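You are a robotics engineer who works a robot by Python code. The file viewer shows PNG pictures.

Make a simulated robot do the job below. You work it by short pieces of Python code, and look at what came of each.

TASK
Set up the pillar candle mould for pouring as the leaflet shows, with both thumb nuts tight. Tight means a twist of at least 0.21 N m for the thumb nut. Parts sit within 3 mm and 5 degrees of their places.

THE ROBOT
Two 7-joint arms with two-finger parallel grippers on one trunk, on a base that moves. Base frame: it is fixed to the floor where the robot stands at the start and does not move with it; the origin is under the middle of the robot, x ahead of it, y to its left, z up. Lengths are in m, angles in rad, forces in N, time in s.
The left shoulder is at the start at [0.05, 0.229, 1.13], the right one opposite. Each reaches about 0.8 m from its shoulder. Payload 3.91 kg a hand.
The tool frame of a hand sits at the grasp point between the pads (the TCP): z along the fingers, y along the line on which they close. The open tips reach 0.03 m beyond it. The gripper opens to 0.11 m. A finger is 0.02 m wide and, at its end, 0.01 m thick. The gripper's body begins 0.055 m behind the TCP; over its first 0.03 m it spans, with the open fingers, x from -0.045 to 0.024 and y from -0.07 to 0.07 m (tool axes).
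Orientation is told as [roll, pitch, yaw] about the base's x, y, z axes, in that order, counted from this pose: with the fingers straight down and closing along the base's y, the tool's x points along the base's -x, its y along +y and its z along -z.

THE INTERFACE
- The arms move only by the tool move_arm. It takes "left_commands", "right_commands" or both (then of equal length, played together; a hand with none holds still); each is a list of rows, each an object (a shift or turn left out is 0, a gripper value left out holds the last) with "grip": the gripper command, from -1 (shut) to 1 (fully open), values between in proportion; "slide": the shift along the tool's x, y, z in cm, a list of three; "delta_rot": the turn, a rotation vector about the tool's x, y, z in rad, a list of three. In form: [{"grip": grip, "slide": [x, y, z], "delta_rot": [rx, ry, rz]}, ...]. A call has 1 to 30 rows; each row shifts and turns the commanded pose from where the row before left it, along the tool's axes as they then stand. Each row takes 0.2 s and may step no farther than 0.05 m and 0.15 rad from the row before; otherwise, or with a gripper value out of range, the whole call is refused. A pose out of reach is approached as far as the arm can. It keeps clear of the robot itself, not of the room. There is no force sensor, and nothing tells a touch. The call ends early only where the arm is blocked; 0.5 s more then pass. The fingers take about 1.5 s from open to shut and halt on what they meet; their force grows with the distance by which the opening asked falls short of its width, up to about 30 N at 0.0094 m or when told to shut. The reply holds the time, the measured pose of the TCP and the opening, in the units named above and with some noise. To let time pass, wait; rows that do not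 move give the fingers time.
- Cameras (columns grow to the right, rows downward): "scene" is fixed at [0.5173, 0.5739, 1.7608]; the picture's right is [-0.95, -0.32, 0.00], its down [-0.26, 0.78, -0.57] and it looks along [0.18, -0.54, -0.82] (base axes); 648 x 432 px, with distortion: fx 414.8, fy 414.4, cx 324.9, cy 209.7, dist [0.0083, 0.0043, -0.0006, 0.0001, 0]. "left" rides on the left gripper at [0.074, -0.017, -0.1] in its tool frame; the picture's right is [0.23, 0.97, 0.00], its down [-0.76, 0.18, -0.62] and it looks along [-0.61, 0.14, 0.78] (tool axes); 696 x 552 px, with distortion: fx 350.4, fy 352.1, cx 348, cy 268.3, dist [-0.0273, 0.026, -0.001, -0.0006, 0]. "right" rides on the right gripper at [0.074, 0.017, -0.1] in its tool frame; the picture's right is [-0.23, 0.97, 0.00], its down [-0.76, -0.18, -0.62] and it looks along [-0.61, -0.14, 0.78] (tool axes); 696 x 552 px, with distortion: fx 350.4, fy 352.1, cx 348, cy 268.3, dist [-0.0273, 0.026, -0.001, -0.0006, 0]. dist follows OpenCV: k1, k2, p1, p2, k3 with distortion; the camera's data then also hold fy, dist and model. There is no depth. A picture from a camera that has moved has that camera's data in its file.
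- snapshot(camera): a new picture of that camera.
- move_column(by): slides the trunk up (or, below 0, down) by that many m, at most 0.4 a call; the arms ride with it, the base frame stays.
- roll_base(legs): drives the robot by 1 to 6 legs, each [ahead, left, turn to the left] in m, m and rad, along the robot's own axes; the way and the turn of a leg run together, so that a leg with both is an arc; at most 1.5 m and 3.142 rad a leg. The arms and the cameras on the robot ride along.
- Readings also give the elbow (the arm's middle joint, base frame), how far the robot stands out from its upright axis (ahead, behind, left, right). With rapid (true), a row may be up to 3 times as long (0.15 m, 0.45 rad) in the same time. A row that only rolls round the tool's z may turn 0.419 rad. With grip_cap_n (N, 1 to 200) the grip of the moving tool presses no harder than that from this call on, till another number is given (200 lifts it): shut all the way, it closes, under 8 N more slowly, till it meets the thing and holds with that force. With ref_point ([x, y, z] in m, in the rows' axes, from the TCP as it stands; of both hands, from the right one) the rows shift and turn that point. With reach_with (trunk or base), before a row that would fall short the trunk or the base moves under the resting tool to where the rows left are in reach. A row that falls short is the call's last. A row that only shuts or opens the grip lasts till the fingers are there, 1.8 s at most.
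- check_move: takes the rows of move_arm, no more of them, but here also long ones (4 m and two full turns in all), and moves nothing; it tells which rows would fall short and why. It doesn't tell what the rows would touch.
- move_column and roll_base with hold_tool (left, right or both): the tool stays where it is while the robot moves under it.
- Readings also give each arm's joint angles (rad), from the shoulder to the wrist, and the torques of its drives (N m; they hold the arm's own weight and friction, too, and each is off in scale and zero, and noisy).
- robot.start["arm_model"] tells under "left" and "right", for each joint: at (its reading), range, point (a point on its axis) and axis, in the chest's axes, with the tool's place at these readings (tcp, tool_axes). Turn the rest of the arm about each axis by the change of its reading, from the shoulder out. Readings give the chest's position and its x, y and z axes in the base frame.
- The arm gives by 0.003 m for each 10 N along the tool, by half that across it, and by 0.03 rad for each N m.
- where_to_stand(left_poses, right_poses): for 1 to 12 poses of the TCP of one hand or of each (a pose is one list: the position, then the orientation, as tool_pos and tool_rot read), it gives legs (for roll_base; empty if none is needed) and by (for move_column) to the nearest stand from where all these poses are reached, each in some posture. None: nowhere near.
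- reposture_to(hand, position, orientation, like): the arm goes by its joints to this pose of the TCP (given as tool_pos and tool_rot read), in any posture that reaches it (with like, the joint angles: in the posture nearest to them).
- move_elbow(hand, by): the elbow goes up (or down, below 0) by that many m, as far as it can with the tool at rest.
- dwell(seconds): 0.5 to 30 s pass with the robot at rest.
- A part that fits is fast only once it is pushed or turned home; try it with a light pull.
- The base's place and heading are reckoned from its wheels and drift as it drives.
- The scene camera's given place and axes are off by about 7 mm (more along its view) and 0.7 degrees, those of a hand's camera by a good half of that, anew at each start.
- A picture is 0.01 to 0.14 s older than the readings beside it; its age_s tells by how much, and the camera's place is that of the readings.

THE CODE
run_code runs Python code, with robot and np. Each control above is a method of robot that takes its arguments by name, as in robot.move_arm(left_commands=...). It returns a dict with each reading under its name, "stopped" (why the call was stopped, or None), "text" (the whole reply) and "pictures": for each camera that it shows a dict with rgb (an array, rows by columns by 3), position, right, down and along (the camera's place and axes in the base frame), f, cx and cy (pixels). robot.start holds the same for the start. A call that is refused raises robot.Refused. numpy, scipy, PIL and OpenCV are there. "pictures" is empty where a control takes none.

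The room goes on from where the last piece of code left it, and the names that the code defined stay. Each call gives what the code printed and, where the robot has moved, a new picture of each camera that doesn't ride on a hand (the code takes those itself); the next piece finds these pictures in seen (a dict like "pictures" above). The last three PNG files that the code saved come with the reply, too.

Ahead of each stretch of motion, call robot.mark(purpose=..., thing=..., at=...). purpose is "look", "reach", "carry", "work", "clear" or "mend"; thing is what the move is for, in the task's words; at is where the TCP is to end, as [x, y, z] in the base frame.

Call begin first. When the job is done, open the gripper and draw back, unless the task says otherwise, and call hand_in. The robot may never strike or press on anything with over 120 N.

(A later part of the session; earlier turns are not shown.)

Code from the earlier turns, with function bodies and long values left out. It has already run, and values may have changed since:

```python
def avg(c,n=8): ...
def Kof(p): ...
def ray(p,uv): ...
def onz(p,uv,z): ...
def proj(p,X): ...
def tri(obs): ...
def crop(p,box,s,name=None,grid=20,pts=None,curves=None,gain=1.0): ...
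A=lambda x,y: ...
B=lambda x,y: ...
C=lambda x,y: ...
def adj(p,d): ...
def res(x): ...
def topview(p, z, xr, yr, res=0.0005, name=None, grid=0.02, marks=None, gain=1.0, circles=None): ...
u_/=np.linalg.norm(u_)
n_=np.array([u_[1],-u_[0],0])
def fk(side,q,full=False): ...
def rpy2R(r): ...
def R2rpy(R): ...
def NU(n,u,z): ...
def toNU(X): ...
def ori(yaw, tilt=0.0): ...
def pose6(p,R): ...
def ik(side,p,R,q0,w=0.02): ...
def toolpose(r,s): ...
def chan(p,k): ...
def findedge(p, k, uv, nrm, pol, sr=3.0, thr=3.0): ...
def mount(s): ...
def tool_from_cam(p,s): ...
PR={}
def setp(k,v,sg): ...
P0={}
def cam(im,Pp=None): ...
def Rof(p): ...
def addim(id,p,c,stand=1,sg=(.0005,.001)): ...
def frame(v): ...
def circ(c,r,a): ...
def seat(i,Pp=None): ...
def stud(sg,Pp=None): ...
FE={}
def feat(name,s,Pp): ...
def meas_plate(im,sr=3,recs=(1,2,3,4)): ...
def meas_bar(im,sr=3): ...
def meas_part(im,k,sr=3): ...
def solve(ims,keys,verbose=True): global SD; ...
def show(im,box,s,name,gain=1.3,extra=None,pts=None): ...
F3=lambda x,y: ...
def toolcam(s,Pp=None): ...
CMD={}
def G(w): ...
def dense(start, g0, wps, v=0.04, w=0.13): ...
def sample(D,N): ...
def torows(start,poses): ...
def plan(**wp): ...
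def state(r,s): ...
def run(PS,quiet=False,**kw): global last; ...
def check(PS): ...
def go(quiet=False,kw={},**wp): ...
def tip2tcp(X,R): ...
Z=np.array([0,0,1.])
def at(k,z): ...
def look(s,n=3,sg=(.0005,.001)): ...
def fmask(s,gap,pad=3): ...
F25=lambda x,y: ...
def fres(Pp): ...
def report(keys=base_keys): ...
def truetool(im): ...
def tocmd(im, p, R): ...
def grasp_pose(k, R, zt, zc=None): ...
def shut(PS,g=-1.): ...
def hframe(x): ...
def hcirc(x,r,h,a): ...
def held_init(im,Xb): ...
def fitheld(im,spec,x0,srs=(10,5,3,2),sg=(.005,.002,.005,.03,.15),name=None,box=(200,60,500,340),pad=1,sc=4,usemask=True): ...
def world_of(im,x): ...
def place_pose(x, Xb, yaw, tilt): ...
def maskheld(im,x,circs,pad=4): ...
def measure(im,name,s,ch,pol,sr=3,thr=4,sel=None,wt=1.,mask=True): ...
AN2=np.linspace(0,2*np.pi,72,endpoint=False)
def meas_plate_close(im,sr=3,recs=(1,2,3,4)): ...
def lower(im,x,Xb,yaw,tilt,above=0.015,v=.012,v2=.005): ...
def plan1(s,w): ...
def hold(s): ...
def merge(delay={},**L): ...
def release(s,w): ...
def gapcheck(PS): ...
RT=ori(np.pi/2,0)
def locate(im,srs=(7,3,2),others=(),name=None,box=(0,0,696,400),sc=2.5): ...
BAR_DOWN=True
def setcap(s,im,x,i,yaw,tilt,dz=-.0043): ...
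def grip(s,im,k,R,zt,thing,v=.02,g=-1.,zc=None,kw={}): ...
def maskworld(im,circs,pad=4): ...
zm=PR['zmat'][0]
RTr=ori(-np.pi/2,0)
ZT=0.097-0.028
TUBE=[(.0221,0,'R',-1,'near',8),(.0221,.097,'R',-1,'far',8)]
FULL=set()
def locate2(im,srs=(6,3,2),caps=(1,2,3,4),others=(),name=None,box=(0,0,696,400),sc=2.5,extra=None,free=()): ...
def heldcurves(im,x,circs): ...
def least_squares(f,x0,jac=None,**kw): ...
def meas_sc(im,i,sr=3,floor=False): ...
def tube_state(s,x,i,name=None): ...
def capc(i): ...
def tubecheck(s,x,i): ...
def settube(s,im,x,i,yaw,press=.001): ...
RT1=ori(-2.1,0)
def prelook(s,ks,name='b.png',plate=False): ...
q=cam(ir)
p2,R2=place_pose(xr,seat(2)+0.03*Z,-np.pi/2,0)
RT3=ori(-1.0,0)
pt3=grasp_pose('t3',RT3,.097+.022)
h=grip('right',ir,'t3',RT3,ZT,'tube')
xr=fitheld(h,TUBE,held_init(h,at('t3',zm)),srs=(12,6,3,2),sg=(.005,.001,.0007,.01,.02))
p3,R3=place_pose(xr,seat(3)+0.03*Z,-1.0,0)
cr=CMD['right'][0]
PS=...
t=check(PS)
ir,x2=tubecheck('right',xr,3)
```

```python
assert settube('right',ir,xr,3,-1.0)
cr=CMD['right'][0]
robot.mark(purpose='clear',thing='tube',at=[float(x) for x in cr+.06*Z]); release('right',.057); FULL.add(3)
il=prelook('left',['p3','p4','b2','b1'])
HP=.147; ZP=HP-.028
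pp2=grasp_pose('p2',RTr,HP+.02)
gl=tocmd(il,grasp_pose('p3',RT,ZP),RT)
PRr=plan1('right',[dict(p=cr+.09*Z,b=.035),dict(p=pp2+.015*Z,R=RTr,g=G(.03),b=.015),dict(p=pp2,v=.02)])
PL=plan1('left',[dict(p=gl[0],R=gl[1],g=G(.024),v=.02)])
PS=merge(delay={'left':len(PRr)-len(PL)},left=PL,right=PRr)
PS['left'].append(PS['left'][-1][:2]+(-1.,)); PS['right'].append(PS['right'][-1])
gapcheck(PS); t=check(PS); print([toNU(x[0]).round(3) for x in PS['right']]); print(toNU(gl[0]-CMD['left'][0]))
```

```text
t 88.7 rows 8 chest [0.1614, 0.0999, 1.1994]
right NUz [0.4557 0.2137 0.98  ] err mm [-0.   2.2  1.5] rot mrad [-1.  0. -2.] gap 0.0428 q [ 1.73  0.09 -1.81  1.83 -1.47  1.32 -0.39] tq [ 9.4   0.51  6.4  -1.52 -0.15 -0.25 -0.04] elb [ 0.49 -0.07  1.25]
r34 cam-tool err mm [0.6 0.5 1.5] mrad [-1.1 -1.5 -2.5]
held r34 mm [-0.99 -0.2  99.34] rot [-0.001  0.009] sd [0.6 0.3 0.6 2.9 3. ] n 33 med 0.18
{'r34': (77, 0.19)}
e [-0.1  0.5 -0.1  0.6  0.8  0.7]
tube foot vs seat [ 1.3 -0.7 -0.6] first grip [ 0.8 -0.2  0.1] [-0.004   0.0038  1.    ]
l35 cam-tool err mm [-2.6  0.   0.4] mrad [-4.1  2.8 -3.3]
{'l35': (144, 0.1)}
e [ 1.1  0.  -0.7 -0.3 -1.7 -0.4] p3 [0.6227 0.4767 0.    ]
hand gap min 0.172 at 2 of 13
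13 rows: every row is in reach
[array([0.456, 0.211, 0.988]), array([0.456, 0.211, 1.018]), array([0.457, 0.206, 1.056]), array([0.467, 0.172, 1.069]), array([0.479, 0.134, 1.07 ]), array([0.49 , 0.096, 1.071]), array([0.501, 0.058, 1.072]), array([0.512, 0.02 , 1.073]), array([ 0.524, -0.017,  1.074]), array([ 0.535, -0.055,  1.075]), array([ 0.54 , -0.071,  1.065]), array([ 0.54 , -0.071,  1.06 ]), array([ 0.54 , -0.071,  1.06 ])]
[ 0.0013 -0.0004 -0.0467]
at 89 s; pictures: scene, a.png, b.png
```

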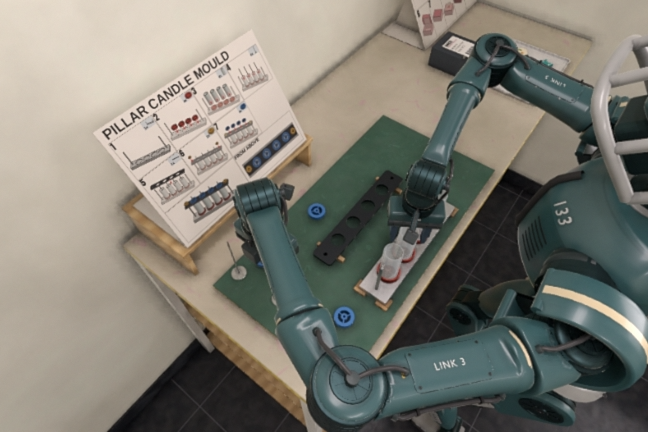

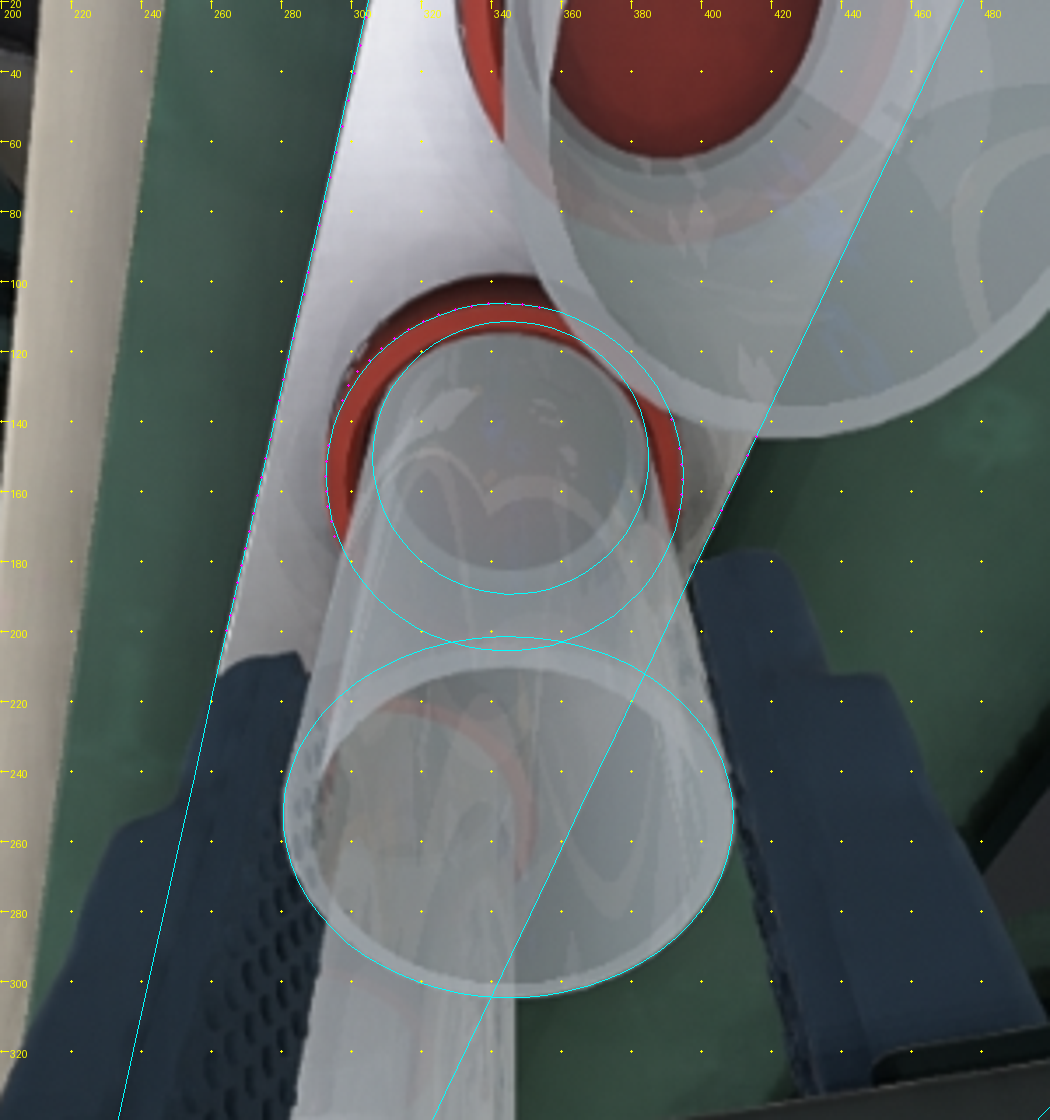

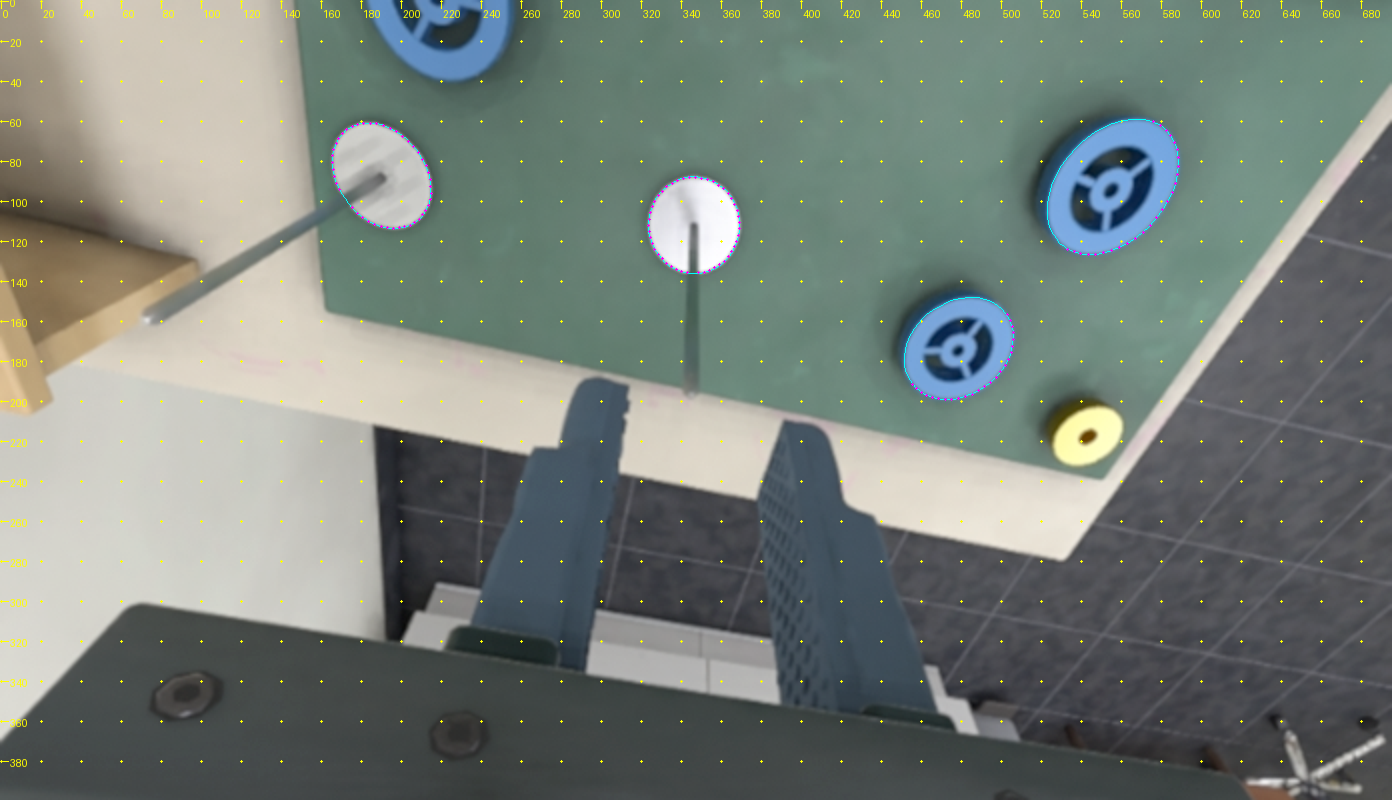

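```python
robot.mark(purpose='reach',thing='wick pins',at=[float(x) for x in gl[0]])
run(PS)
hl=look('left'); PIN=[(.0181,.0005,'R',-1,None,8)]
x0=held_init(hl,at('p3',zm)); print(x0)
xl=fitheld(hl,PIN,x0,srs=(12,6,3,2),sg=(.005,.003,.0005,.01,.01),name='a.png',box=(250,60,450,340),sc=5)
ir=prelook('right',['p2','p1'])
```

```text
t 92.8 rows 13 chest [0.1616, 0.1007, 1.1993]
left NUz [0.6217 0.4764 1.0124] err mm [-2.3  0.2  0.2] rot mrad [-3.  2.  1.] gap 0.0028 q [ 1.7   0.9  -1.76  1.5  -1.48  1.49 -1.01] tq [13.89 -0.59  6.55  0.12  0.11 -0.13 -0.01] elb [0.36 0.62 1.23]
right NUz [ 0.54   -0.0702  1.0605] err mm [0.3 1.3 0.6] rot mrad [ 5. -2.  2.] gap 0.0303 q [ 1.89  0.99 -1.78  2.   -1.39  1.54 -0.54] tq [ 9.33 -2.67  7.22 -1.5  -0.02 -0.07  0.  ] elb [ 0.37 -0.32  1.25]
l36 cam-tool err mm [-2.8  0.1 -0.1] mrad [-0.8  1.2  1.2]
[ 0.0001 -0.0015  0.1492  0.0001  0.0029]
held l36 mm [  0.12   0.14 149.39] rot [0.002 0.007] sd [0.1 0.1 0.4 9.1 8.4] n 88 med 0.04
r37 cam-tool err mm [0.7 0.5 0.1] mrad [6.2 1.1 0.4]
{'r37': (66, 0.15)}
e [-0.   0.   0.4 -0.1  0.1  0. ] p2 [ 0.5399 -0.0716  0.    ]
at 93 s; pictures: scene, a.png, b.png
```

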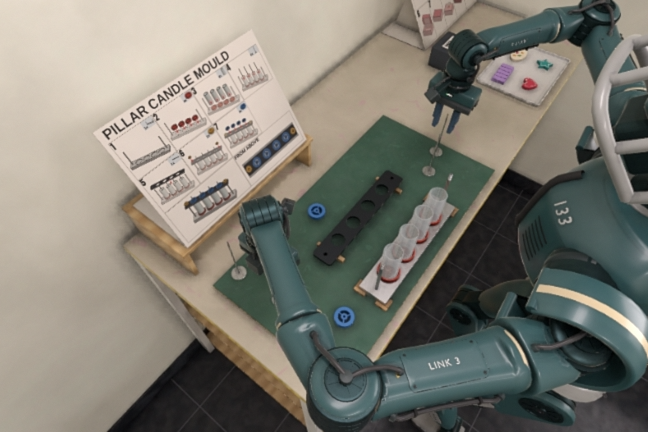

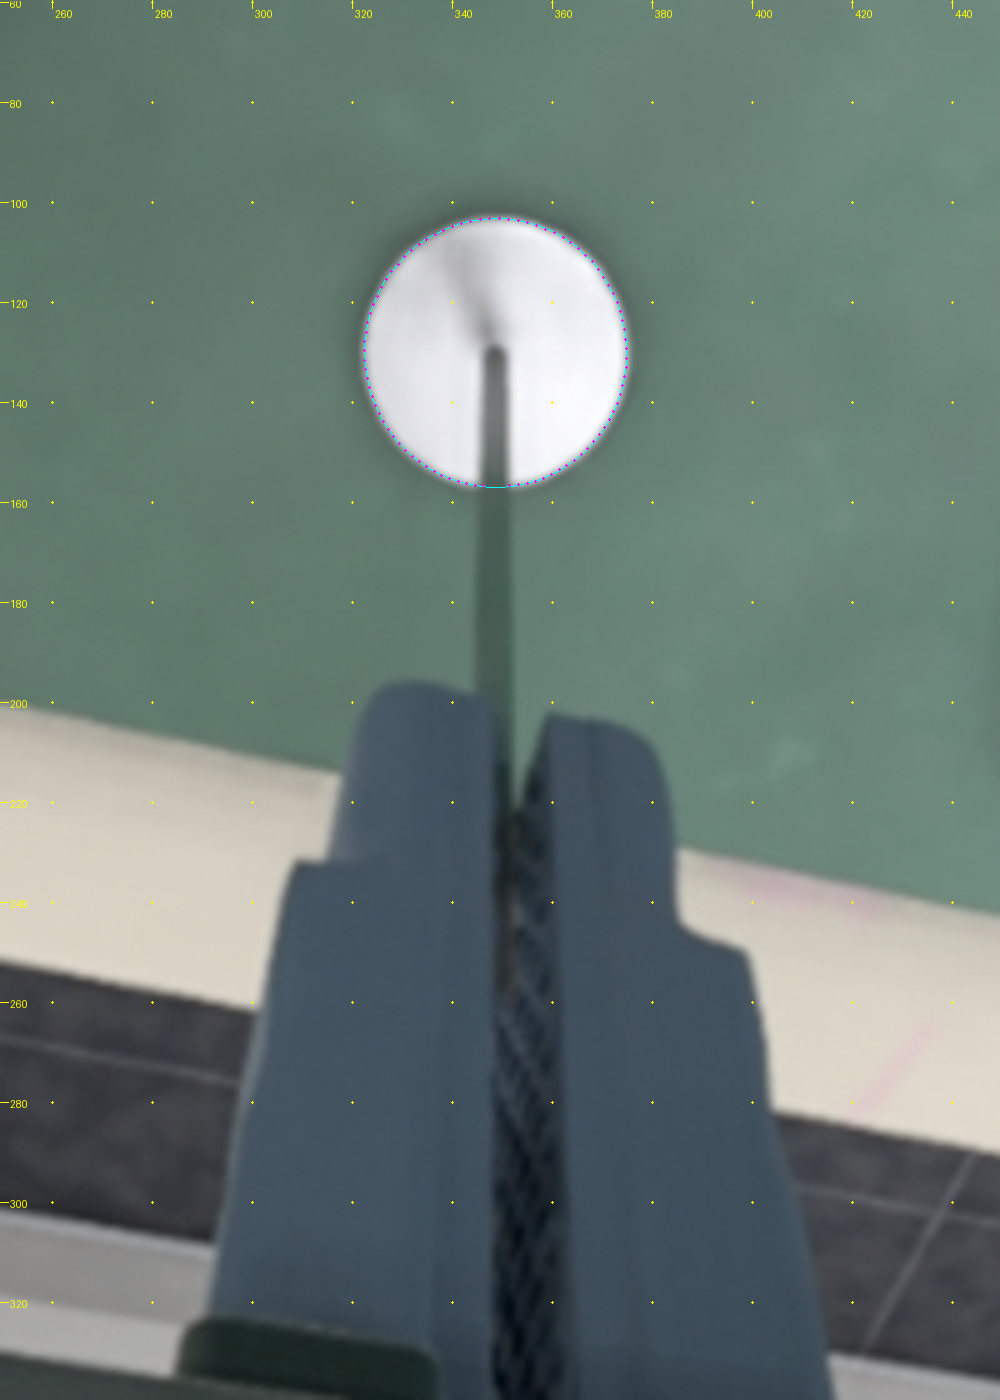

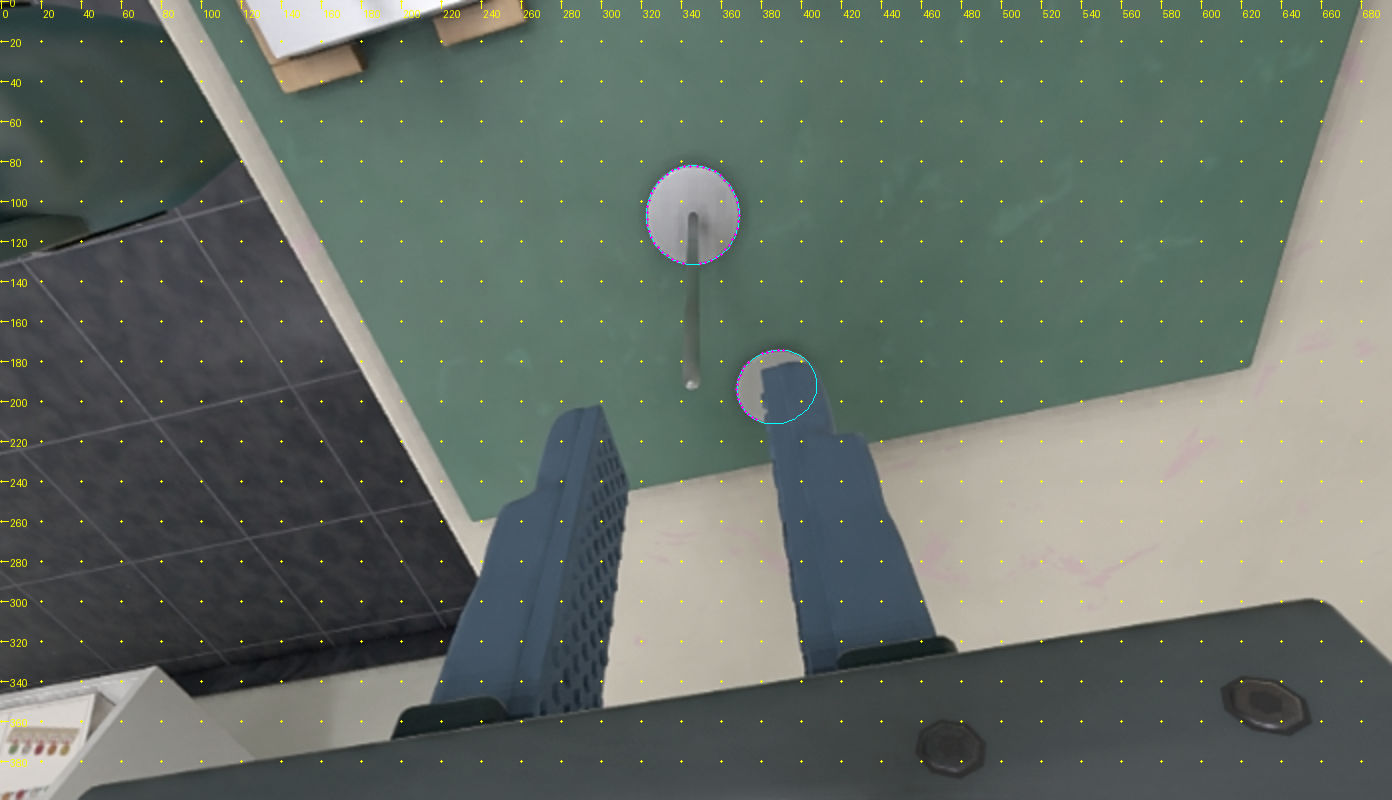

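```python
xl[3:]=0
setp('ttd',[0.097,0.0195],[.0005,.001])
for i in range(1,5):
    setp(f'tt{i}',PR[f'sc{i}'],.001)
    FE[f'tt{i}:top']=FE[f'tt{i}:top2']=(lambda s,Pp,i=i: circ(seat(i,Pp)+np.r_[Pp[f'tt{i}'],Pp['ttd'][0]],Pp['tube'][0],s))
    FE[f'tt{i}:in']=(lambda s,Pp,i=i: circ(seat(i,Pp)+np.r_[Pp[f'tt{i}'],Pp['ttd'][0]],Pp['ttd'][1],s))
def ttop(i): return seat(i)+np.r_[PR[f'tt{i}'],PR['ttd'][0]]
p3,R3=place_pose(xl,ttop(3)+0.012*Z,np.pi/2,0); cl=CMD['left'][0]
PL=plan1('left',[dict(p=cl+0.06*Z,b=.04),dict(p=NU(0.535,0.25,p3[2]+.018),R=R3,b=.06),dict(p=p3+.012*Z,b=.01),dict(p=p3,v=.02)])
gr=tocmd(ir,grasp_pose('p2',RTr,ZP),RTr)
PRr=plan1('right',[dict(p=gr[0],R=gr[1],g=G(.024),v=.02)])
PS=merge(delay={'right':len(PL)-len(PRr)},left=PL,right=PRr)
PS['right'].append(PS['right'][-1][:2]+(-1.,)); PS['left'].append(PS['left'][-1])
gapcheck(PS); t=check(PS); print([toNU(x[0]).round(3) for x in PS['left']]); assert 'every row' in t
robot.mark(purpose='carry',thing='wick pin',at=[float(x) for x in p3]); run(PS)
hr=look('right'); xr=fitheld(hr,PIN,held_init(hr,at('p2',zm)),srs=(12,6,3,2),sg=(.005,.003,.0005,.01,.01)); xr[3:]=0
il=look('left')
crop(il['p'],(200,0,500,340),4.5,'a.png')
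```

```text
hand gap min 0.152 at 12 of 14
14 rows: every row is in reach
[array([0.624, 0.476, 1.022]), array([0.624, 0.476, 1.049]), array([0.616, 0.456, 1.078]), array([0.603, 0.423, 1.092]), array([0.59 , 0.391, 1.104]), array([0.577, 0.358, 1.117]), array([0.565, 0.325, 1.129]), array([0.551, 0.293, 1.141]), array([0.533, 0.262, 1.151]), array([0.506, 0.237, 1.155]), array([0.473, 0.22 , 1.153]), array([0.456, 0.211, 1.144]), array([0.456, 0.211, 1.14 ]), array([0.456, 0.211, 1.14 ])]
t 96.4 rows 14 chest [0.1617, 0.0996, 1.2019]
left NUz [0.4549 0.2125 1.1385] err mm [-1.1  1.2 -1. ] rot mrad [1. 1. 5.] gap 0.0028 q [ 1.99  0.46 -1.57  2.01 -1.15  1.58 -0.06] tq [12.2   0.49  6.12 -2.    0.18 -0.03 -0.04] elb [0.42 0.51 1.32]
right NUz [ 0.5398 -0.071   1.0115] err mm [0.6 1.1 0. ] rot mrad [ 3. -2.  3.] gap 0.0029 q [ 1.78  0.99 -1.83  2.02 -1.5   1.45 -0.52] tq [ 9.36 -2.1   7.46 -0.84 -0.04 -0.07 -0.01] elb [ 0.37 -0.32  1.24]
r38 cam-tool err mm [ 1.5  0.7 -0.5] mrad [ 2.2 -0.5  0.3]
held r38 mm [ -0.29   0.05 148.38] rot [0.001 0.009] sd [0.1 0.1 0.4 9.1 8.6] n 86 med 0.09
l39 cam-tool err mm [-1.9  0.7 -0.3] mrad [2.6 2.4 7.2]
at 96 s; pictures: scene, a.png
```

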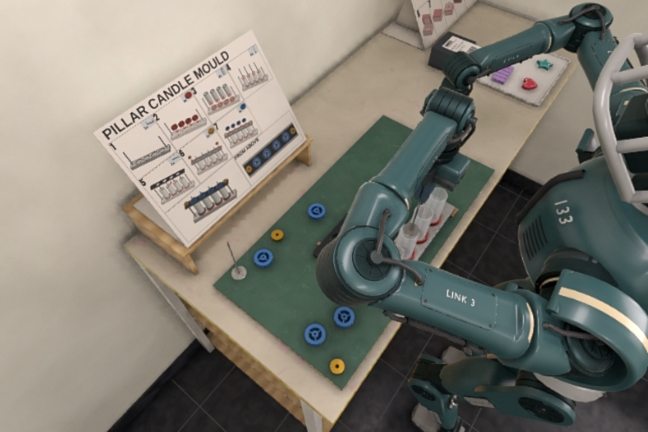

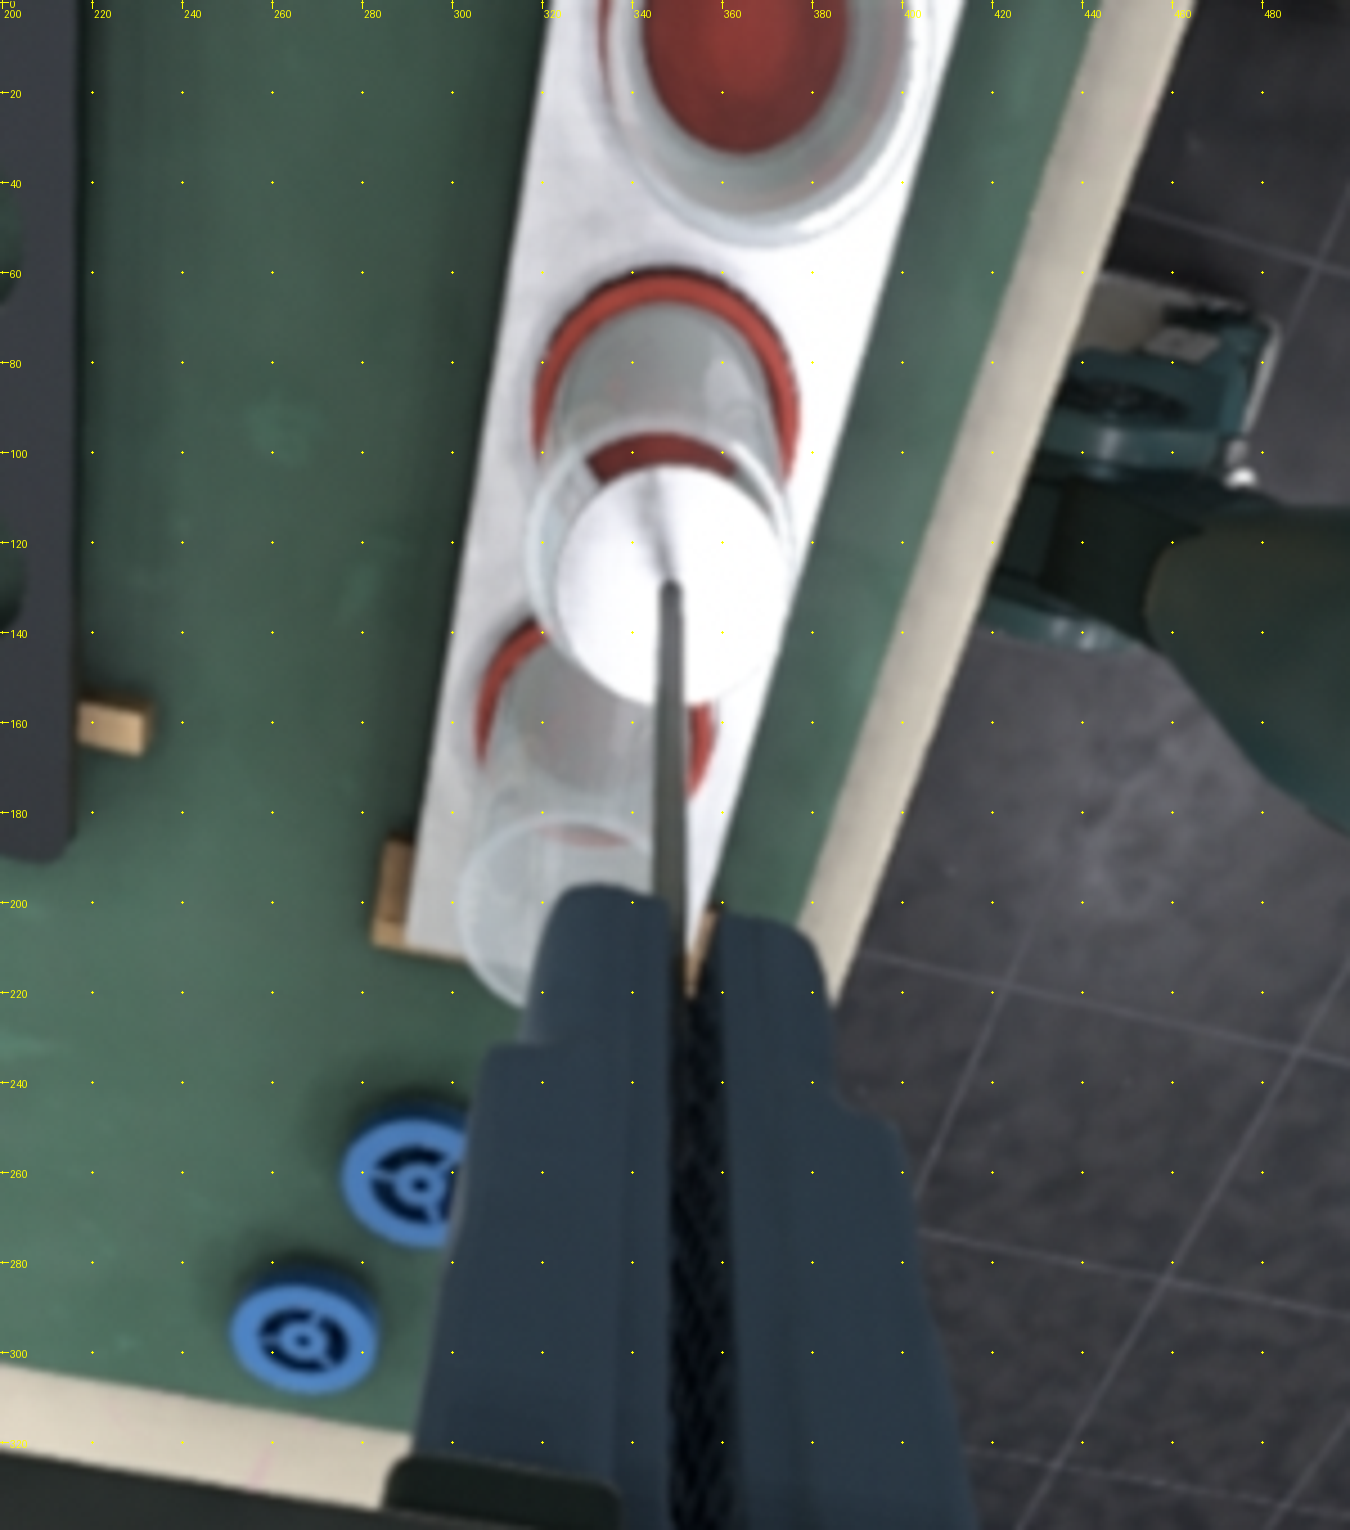

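```python
_findedge=findedge
def findedge(p,k,uv,nrm,pol,sr=3.,thr=3.):
    if pol!=0: return _findedge(p,k,uv,nrm,pol,sr,thr)
    a=_findedge(p,k,uv,nrm,1,sr,thr); b=_findedge(p,k,uv,nrm,-1,sr,thr)
    s=np.where(a[1],a[2],0)>np.where(b[1],b[2],0)
    return np.where(s[:,None],a[0],b[0]),np.where(s,a[1],b[1]),np.where(s,a[2],b[2])
def locate3(im,held,others=(),srs=(5,3,2),name=None,box=(270,0,430,240),sc=6,extra=None,tubes=(1,2,3,4)):
    m0=im['mask'].copy()
    for i in FULL: maskworld(im,[(capc(i)+.0126*Z,.0221),(ttop(i),.0221)],1)
    m1=im['mask'].copy()
    for i in range(1,5): maskworld(im,[(seat(i),.027),(seat(i)+.0126*Z,.027)],2)
    m2=im['mask'].copy()
    for sr in srs:
        im['mask']=m1
        for i in range(1,5):
            measure(im,f'sc{i}:top',AN2,'red',-1,sr,10,sel='far'); measure(im,f'sc{i}:top2',AN2,'red',-1,min(sr,2),5,sel='near',wt=.5)
        im['mask']=m2; meas_plate_close(im,sr,recs=())
        if BAR_DOWN: meas_bar(im,sr)
        for k in others: meas_part(im,k,sr)
        solve([im['id']],[],verbose=False)
    im['mask']=m0
    for sr in (2,1.5):
        for i in tubes:
            measure(im,f'tt{i}:top',AN2,'lum',0,sr,3); measure(im,f'tt{i}:in',AN2,'lum',1,sr,4)
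        solve([im['id']],[f'tt{i}' for i in tubes],verbose=sr<2)
    print('e',(PR['e_'+im['id']]*1e3).round(1),'tt',[(toNU(np.r_[PR[f'tt{i}'],0])[:2]*1e3).round(1) for i in range(1,5)])
    if name: show(im,box,sc,name,extra=extra,gain=1)
maskheld(il,xl,[(.0181,0),(.002,.06)],2)
locate3(il,xl,others=['b1','b2'])
solve([il['id']],['ttd']+[f'tt{i}' for i in range(1,5)]); print(PR['ttd'])
show(il,(270,0,430,240),6,'a.png',extra=heldcurves(il,xl,[(.0181,.0005)]),gain=1)
o,up=world_of(il,xl); print(toNU(o-ttop(3)),toNU(up))
```

```text
{'l39': (339, 0.16)}
e [ 0.6  0.2 -0.2 -0.1 -0.6 -1.2] tt [array([0.3, 0.2]), array([ 0.9, -0. ]), array([0.1, 1.4]), array([0.5, 0.7])]
{'l39': (339, 0.16)}
[0.0969 0.0192]
[-0.0016  0.0003  0.0116] [ 0.0018 -0.0027  1.    ]
at 96 s; pictures: a.png
```

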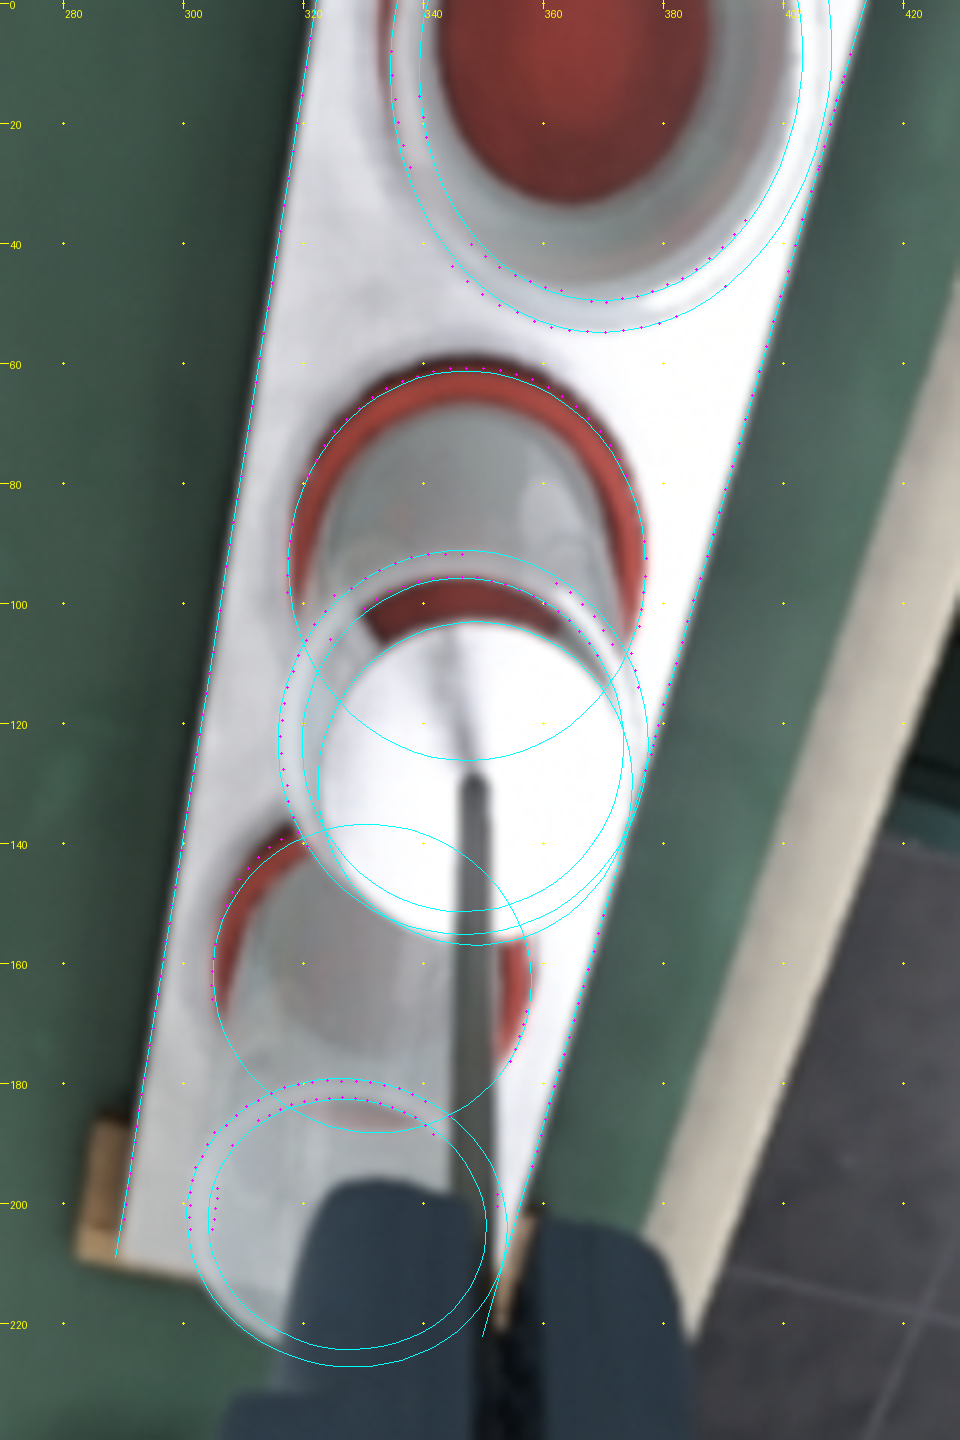

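```python
def moveheld(s,im,x,Xb,yaw,tilt=0,v=.005,keepR=False):
    if keepR:
        o,up=world_of(im,x); return dict(p=im['cmd'][0]+(Xb-o),R=im['cmd'][1],v=v)
    p,R=tocmd(im,*place_pose(x,Xb,yaw,tilt)); return dict(p=p,R=R,v=v)
def pinlook(s,x,i,others,name='a.png'):
    im=look(s); maskheld(im,x,[(.0181,0),(.002,.06)],2); locate3(im,x,others=others)
    show(im,(270,0,430,240),5,name,extra=heldcurves(im,x,[(.0181,.0005)]),gain=1)
    o,up=world_of(im,x); d=toNU(o-ttop(i)); print('disc vs rim',(d*1e3).round(1),'vs floor',(toNU(o-capc(i))*1e3).round(1)); return im,d
P0['ttd']=PR['ttd'].copy()
go(left=[moveheld('left',il,xl,ttop(3)+.003*Z,np.pi/2,keepR=True)])
il,d=pinlook('left',xl,3,['b1','b2'])
```

```text
t 97.6 rows 4 chest [0.1617, 0.0996, 1.2019]
left NUz [0.4547 0.2122 1.1317] err mm [-2.9  1.1  0.8] rot mrad [1. 1. 5.] gap 0.0028 q [ 1.97  0.46 -1.58  2.02 -1.17  1.57 -0.06] tq [11.33  0.46  5.7  -1.38  0.05 -0.17  0.  ] elb [0.42 0.51 1.31]
l40 cam-tool err mm [-1.8  1.   0.1] mrad [3.5 1.8 6.6]
{'l40': (309, 0.14)}
e [ 0.2 -0.2 -0.3 -0.7  0.  -0.8] tt [array([0.3, 0.2]), array([1.4, 0.3]), array([0.2, 1. ]), array([0.4, 0.8])]
disc vs rim [-0.2  0.   3.3] vs floor [ -0.1   1.  100.2]
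at 98 s; pictures: scene, a.png
```

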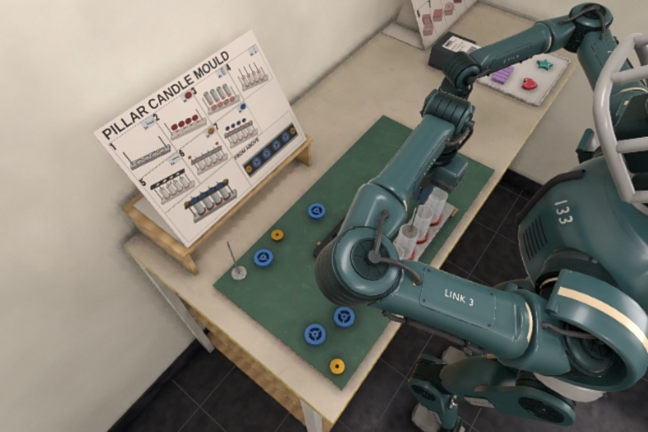

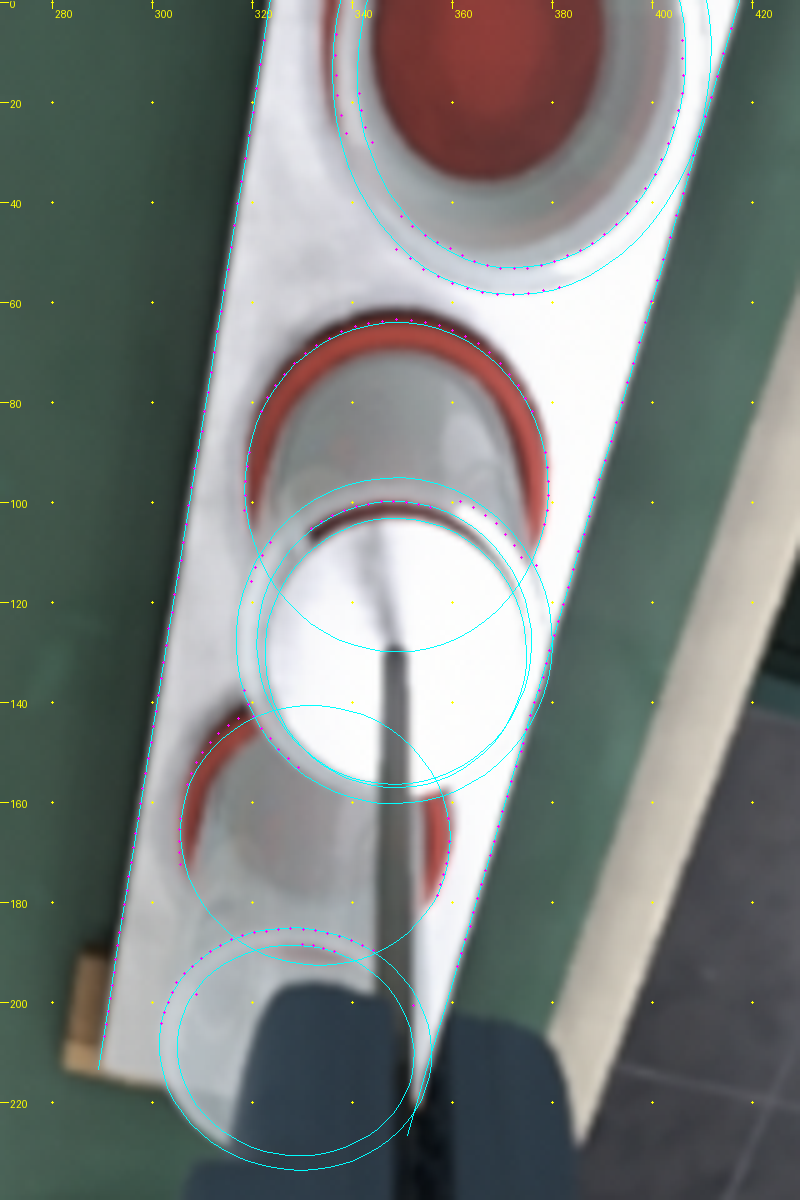

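```python
def sinkpin(s,im,x,i,bias=np.zeros(3)):
    a=moveheld(s,im,x,ttop(i)-.005*Z,0,keepR=True,v=.004); a['b']=.003
    tgt=capc(i); tgt[:2]=(tgt[:2]+ttop(i)[:2])/2
    b=moveheld(s,im,x,tgt+.008*Z+bias,0,keepR=True,v=.016); b['b']=.003
    c=moveheld(s,im,x,tgt+.0000*Z+bias,0,keepR=True,v=.005)
    robot.mark(purpose='carry',thing='wick pin',at=[float(v) for v in c['p']])
    go(**{s:[a,b,c]})
sinkpin('left',il,xl,3,-.0005*n_)
il,d=pinlook('left',xl,3,['b1','b2'])
crop(il['p'],(200,0,500,340),4,'b.png')
```

```text
t 100.2 rows 11 chest [0.1616, 0.0996, 1.2019]
left NUz [0.4574 0.2115 1.031 ] err mm [0.1 1.  0.2] rot mrad [1. 1. 5.] gap 0.0031 q [ 1.81  0.45 -1.74  2.09 -1.41  1.41  0.  ] tq [11.48  0.4   5.62 -0.1   0.02 -0.22  0.01] elb [0.44 0.51 1.27]
l41 cam-tool err mm [-0.4  1.   0.3] mrad [4. 3. 5.]
{'l41': (235, 0.13)}
e [-0.1 -0.5  0.5 -0.8  0.1  0.2] tt [array([0.3, 0.2]), array([1.4, 0.5]), array([0.6, 1.6]), array([ 0.4, -0.2])]
disc vs rim [ -0.1  -1.4 -95.9] vs floor [0.5 0.  1. ]
at 100 s; pictures: scene, a.png, b.png
```

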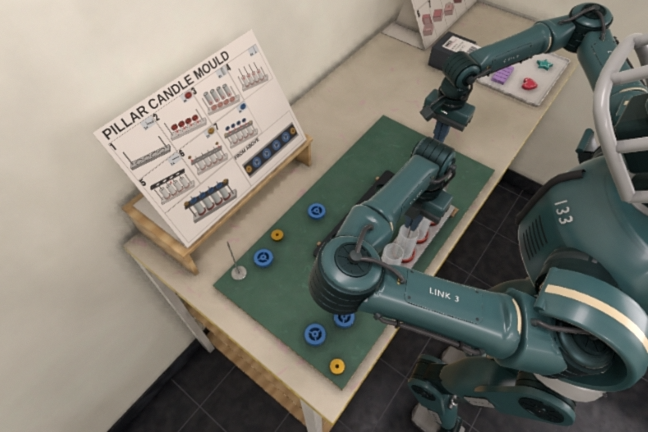

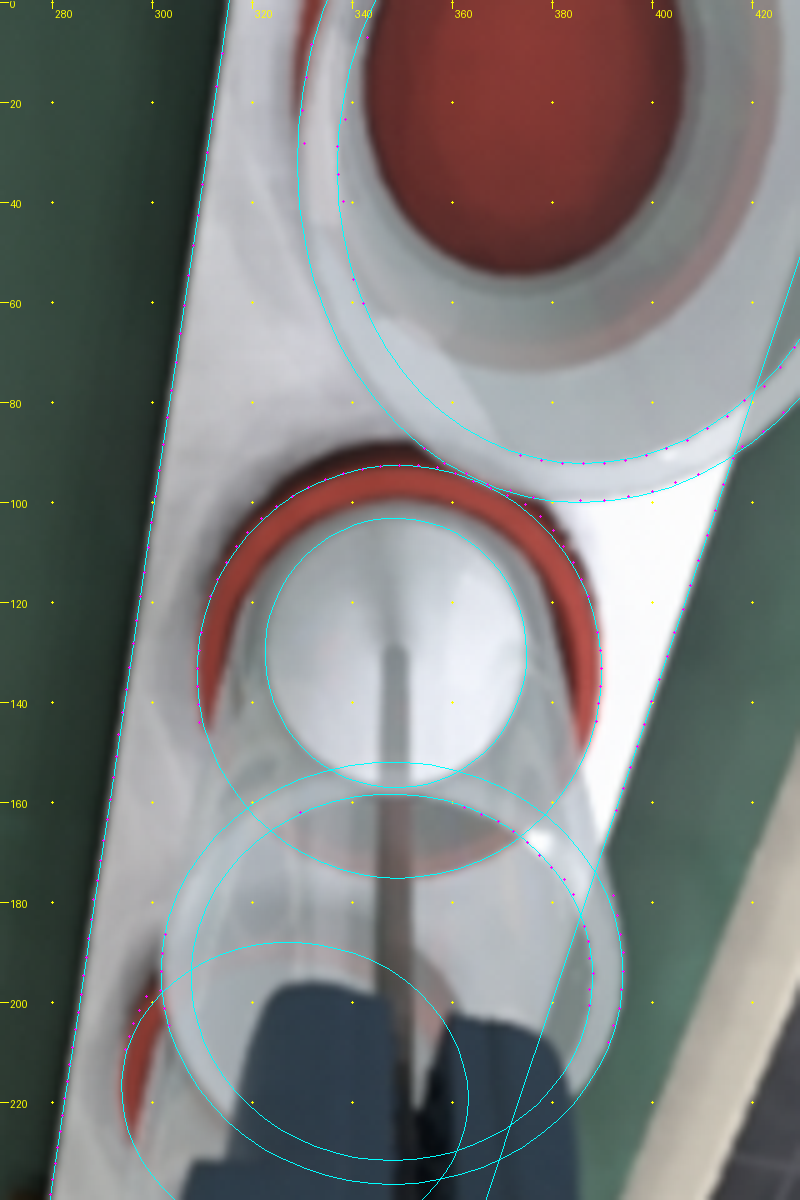

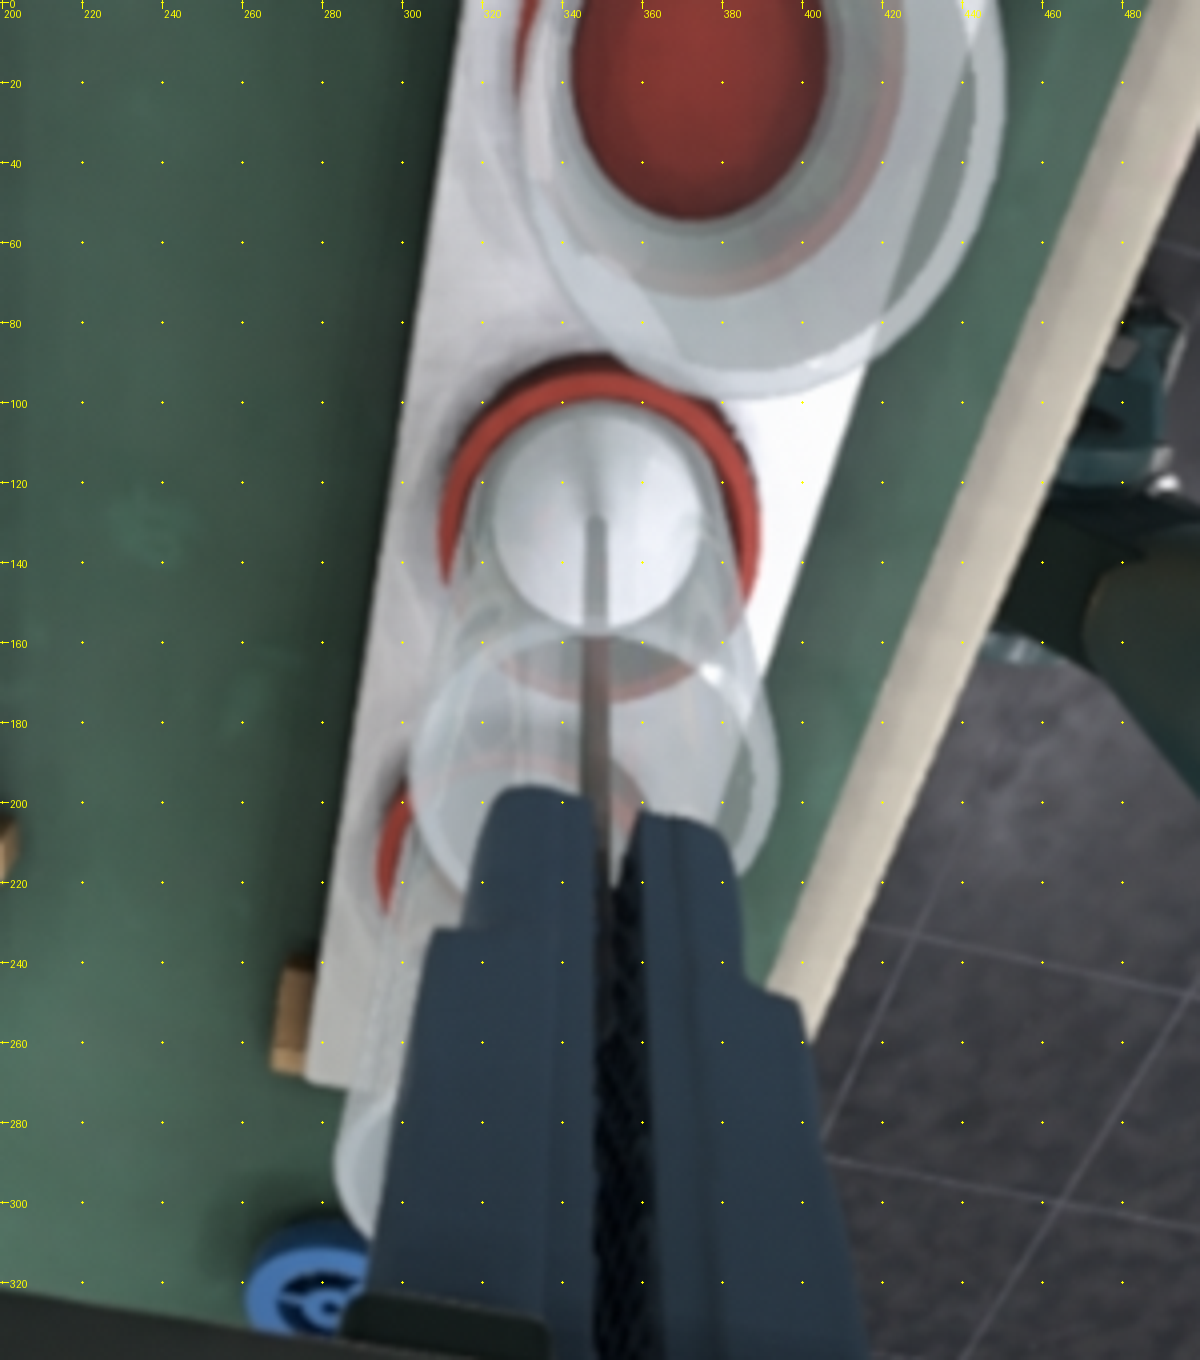

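```python
cl=CMD['left'][0]; cr=CMD['right'][0]
robot.mark(purpose='clear',thing='wick pin',at=[float(x) for x in cl+.05*Z]); release('left',.022)
pp4=grasp_pose('p4',RT,HP+.02)
PL=plan1('left',[dict(p=cl+.065*Z,b=.025),dict(p=pp4+.02*Z,R=RT,g=G(.03),b=.02),dict(p=pp4,v=.02)])
p2,R2=place_pose(xr,ttop(2)+0.008*Z,-np.pi/2,0)
PRr=plan1('right',[dict(p=cr+0.06*Z,b=.04),dict(p=NU(0.53,0.10,p2[2]+.022),R=R2,b=.06),dict(p=p2+.014*Z,b=.01),dict(p=p2,v=.015)])
PS=merge(delay={'right':3},left=PL,right=PRr)
gapcheck(PS); t=check(PS); print([toNU(x[0]).round(3) for x in PS['left']]); print([toNU(x[0]).round(3) for x in PS['right']]); assert 'every row' in t
robot.mark(purpose='carry',thing='wick pin',at=[float(x) for x in p2]); run(PS)
for i in range(1,5): P0[f'tt{i}']=PR[f'tt{i}'].copy()
ir,d=pinlook('right',xr,2,['p1'])
il=prelook('left',['p4','b2','b4'])
```

```text
hand gap min 0.118 at 0 of 15
15 rows: every row is in reach
[array([0.457, 0.211, 1.04 ]), array([0.457, 0.211, 1.068]), array([0.471, 0.224, 1.095]), array([0.498, 0.25 , 1.094]), array([0.525, 0.276, 1.092]), array([0.551, 0.301, 1.091]), array([0.578, 0.327, 1.089]), array([0.605, 0.353, 1.088]), array([0.631, 0.379, 1.086]), array([0.658, 0.405, 1.085]), array([0.685, 0.43 , 1.083]), array([0.712, 0.456, 1.082]), array([0.738, 0.482, 1.079]), array([0.743, 0.487, 1.065]), array([0.743, 0.487, 1.06 ])]
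[array([ 0.539, -0.072,  1.011]), array([ 0.539, -0.072,  1.011]), array([ 0.539, -0.072,  1.011]), array([ 0.539, -0.072,  1.021]), array([ 0.539, -0.071,  1.05 ]), array([ 0.538, -0.049,  1.081]), array([ 0.536, -0.015,  1.1  ]), array([0.534, 0.02 , 1.117]), array([0.532, 0.055, 1.134]), array([0.523, 0.09 , 1.148]), array([0.499, 0.119, 1.153]), array([0.466, 0.14 , 1.149]), array([0.457, 0.146, 1.138]), array([0.457, 0.146, 1.134]), array([0.457, 0.146, 1.134])]
t 104.5 rows 15 chest [0.1616, 0.0995, 1.202]
left NUz [0.7422 0.4862 1.0598] err mm [-0.9 -0.5 -0.1] rot mrad [2. 2. 1.] gap 0.0302 q [ 1.7   0.44 -1.73  0.61 -1.42  1.61 -1.45] tq [17.84 -0.13  3.74  0.09  0.1  -0.13  0.06] elb [0.44 0.5  1.23]
right NUz [0.4566 0.147  1.1346] err mm [-0.6  1.1  0.2] rot mrad [-3. -3.  3.] gap 0.0031 q [ 2.03  0.34 -1.63  1.94 -1.13  1.51  0.04] tq [ 9.77  1.42  6.91 -3.41 -0.01  0.   -0.02] elb [ 0.45 -0.15  1.33]
r42 cam-tool err mm [-0.9  1.4 -0.7] mrad [-2.4 -0.1  1.4]
{'r42': (315, 0.17)}
e [ 0.1 -0.   0.7 -0.3 -0.3  0.1] tt [array([-0. , -0.9]), array([0.9, 0.2]), array([0.7, 1.4]), array([ 0.4, -0.2])]
disc vs rim [-0.1  1.3  8. ] vs floor [  0.6   0.9 104.8]
l43 cam-tool err mm [-1.9  0.4  0.5] mrad [-0.1  3.   1.6]
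{'l43': (95, 0.13)}
e [ 0.6  0.3 -0.9 -0.5 -2.  -1.2] p4 [0.743  0.4866 0.    ]
at 104 s; pictures: scene, a.png, b.png
```

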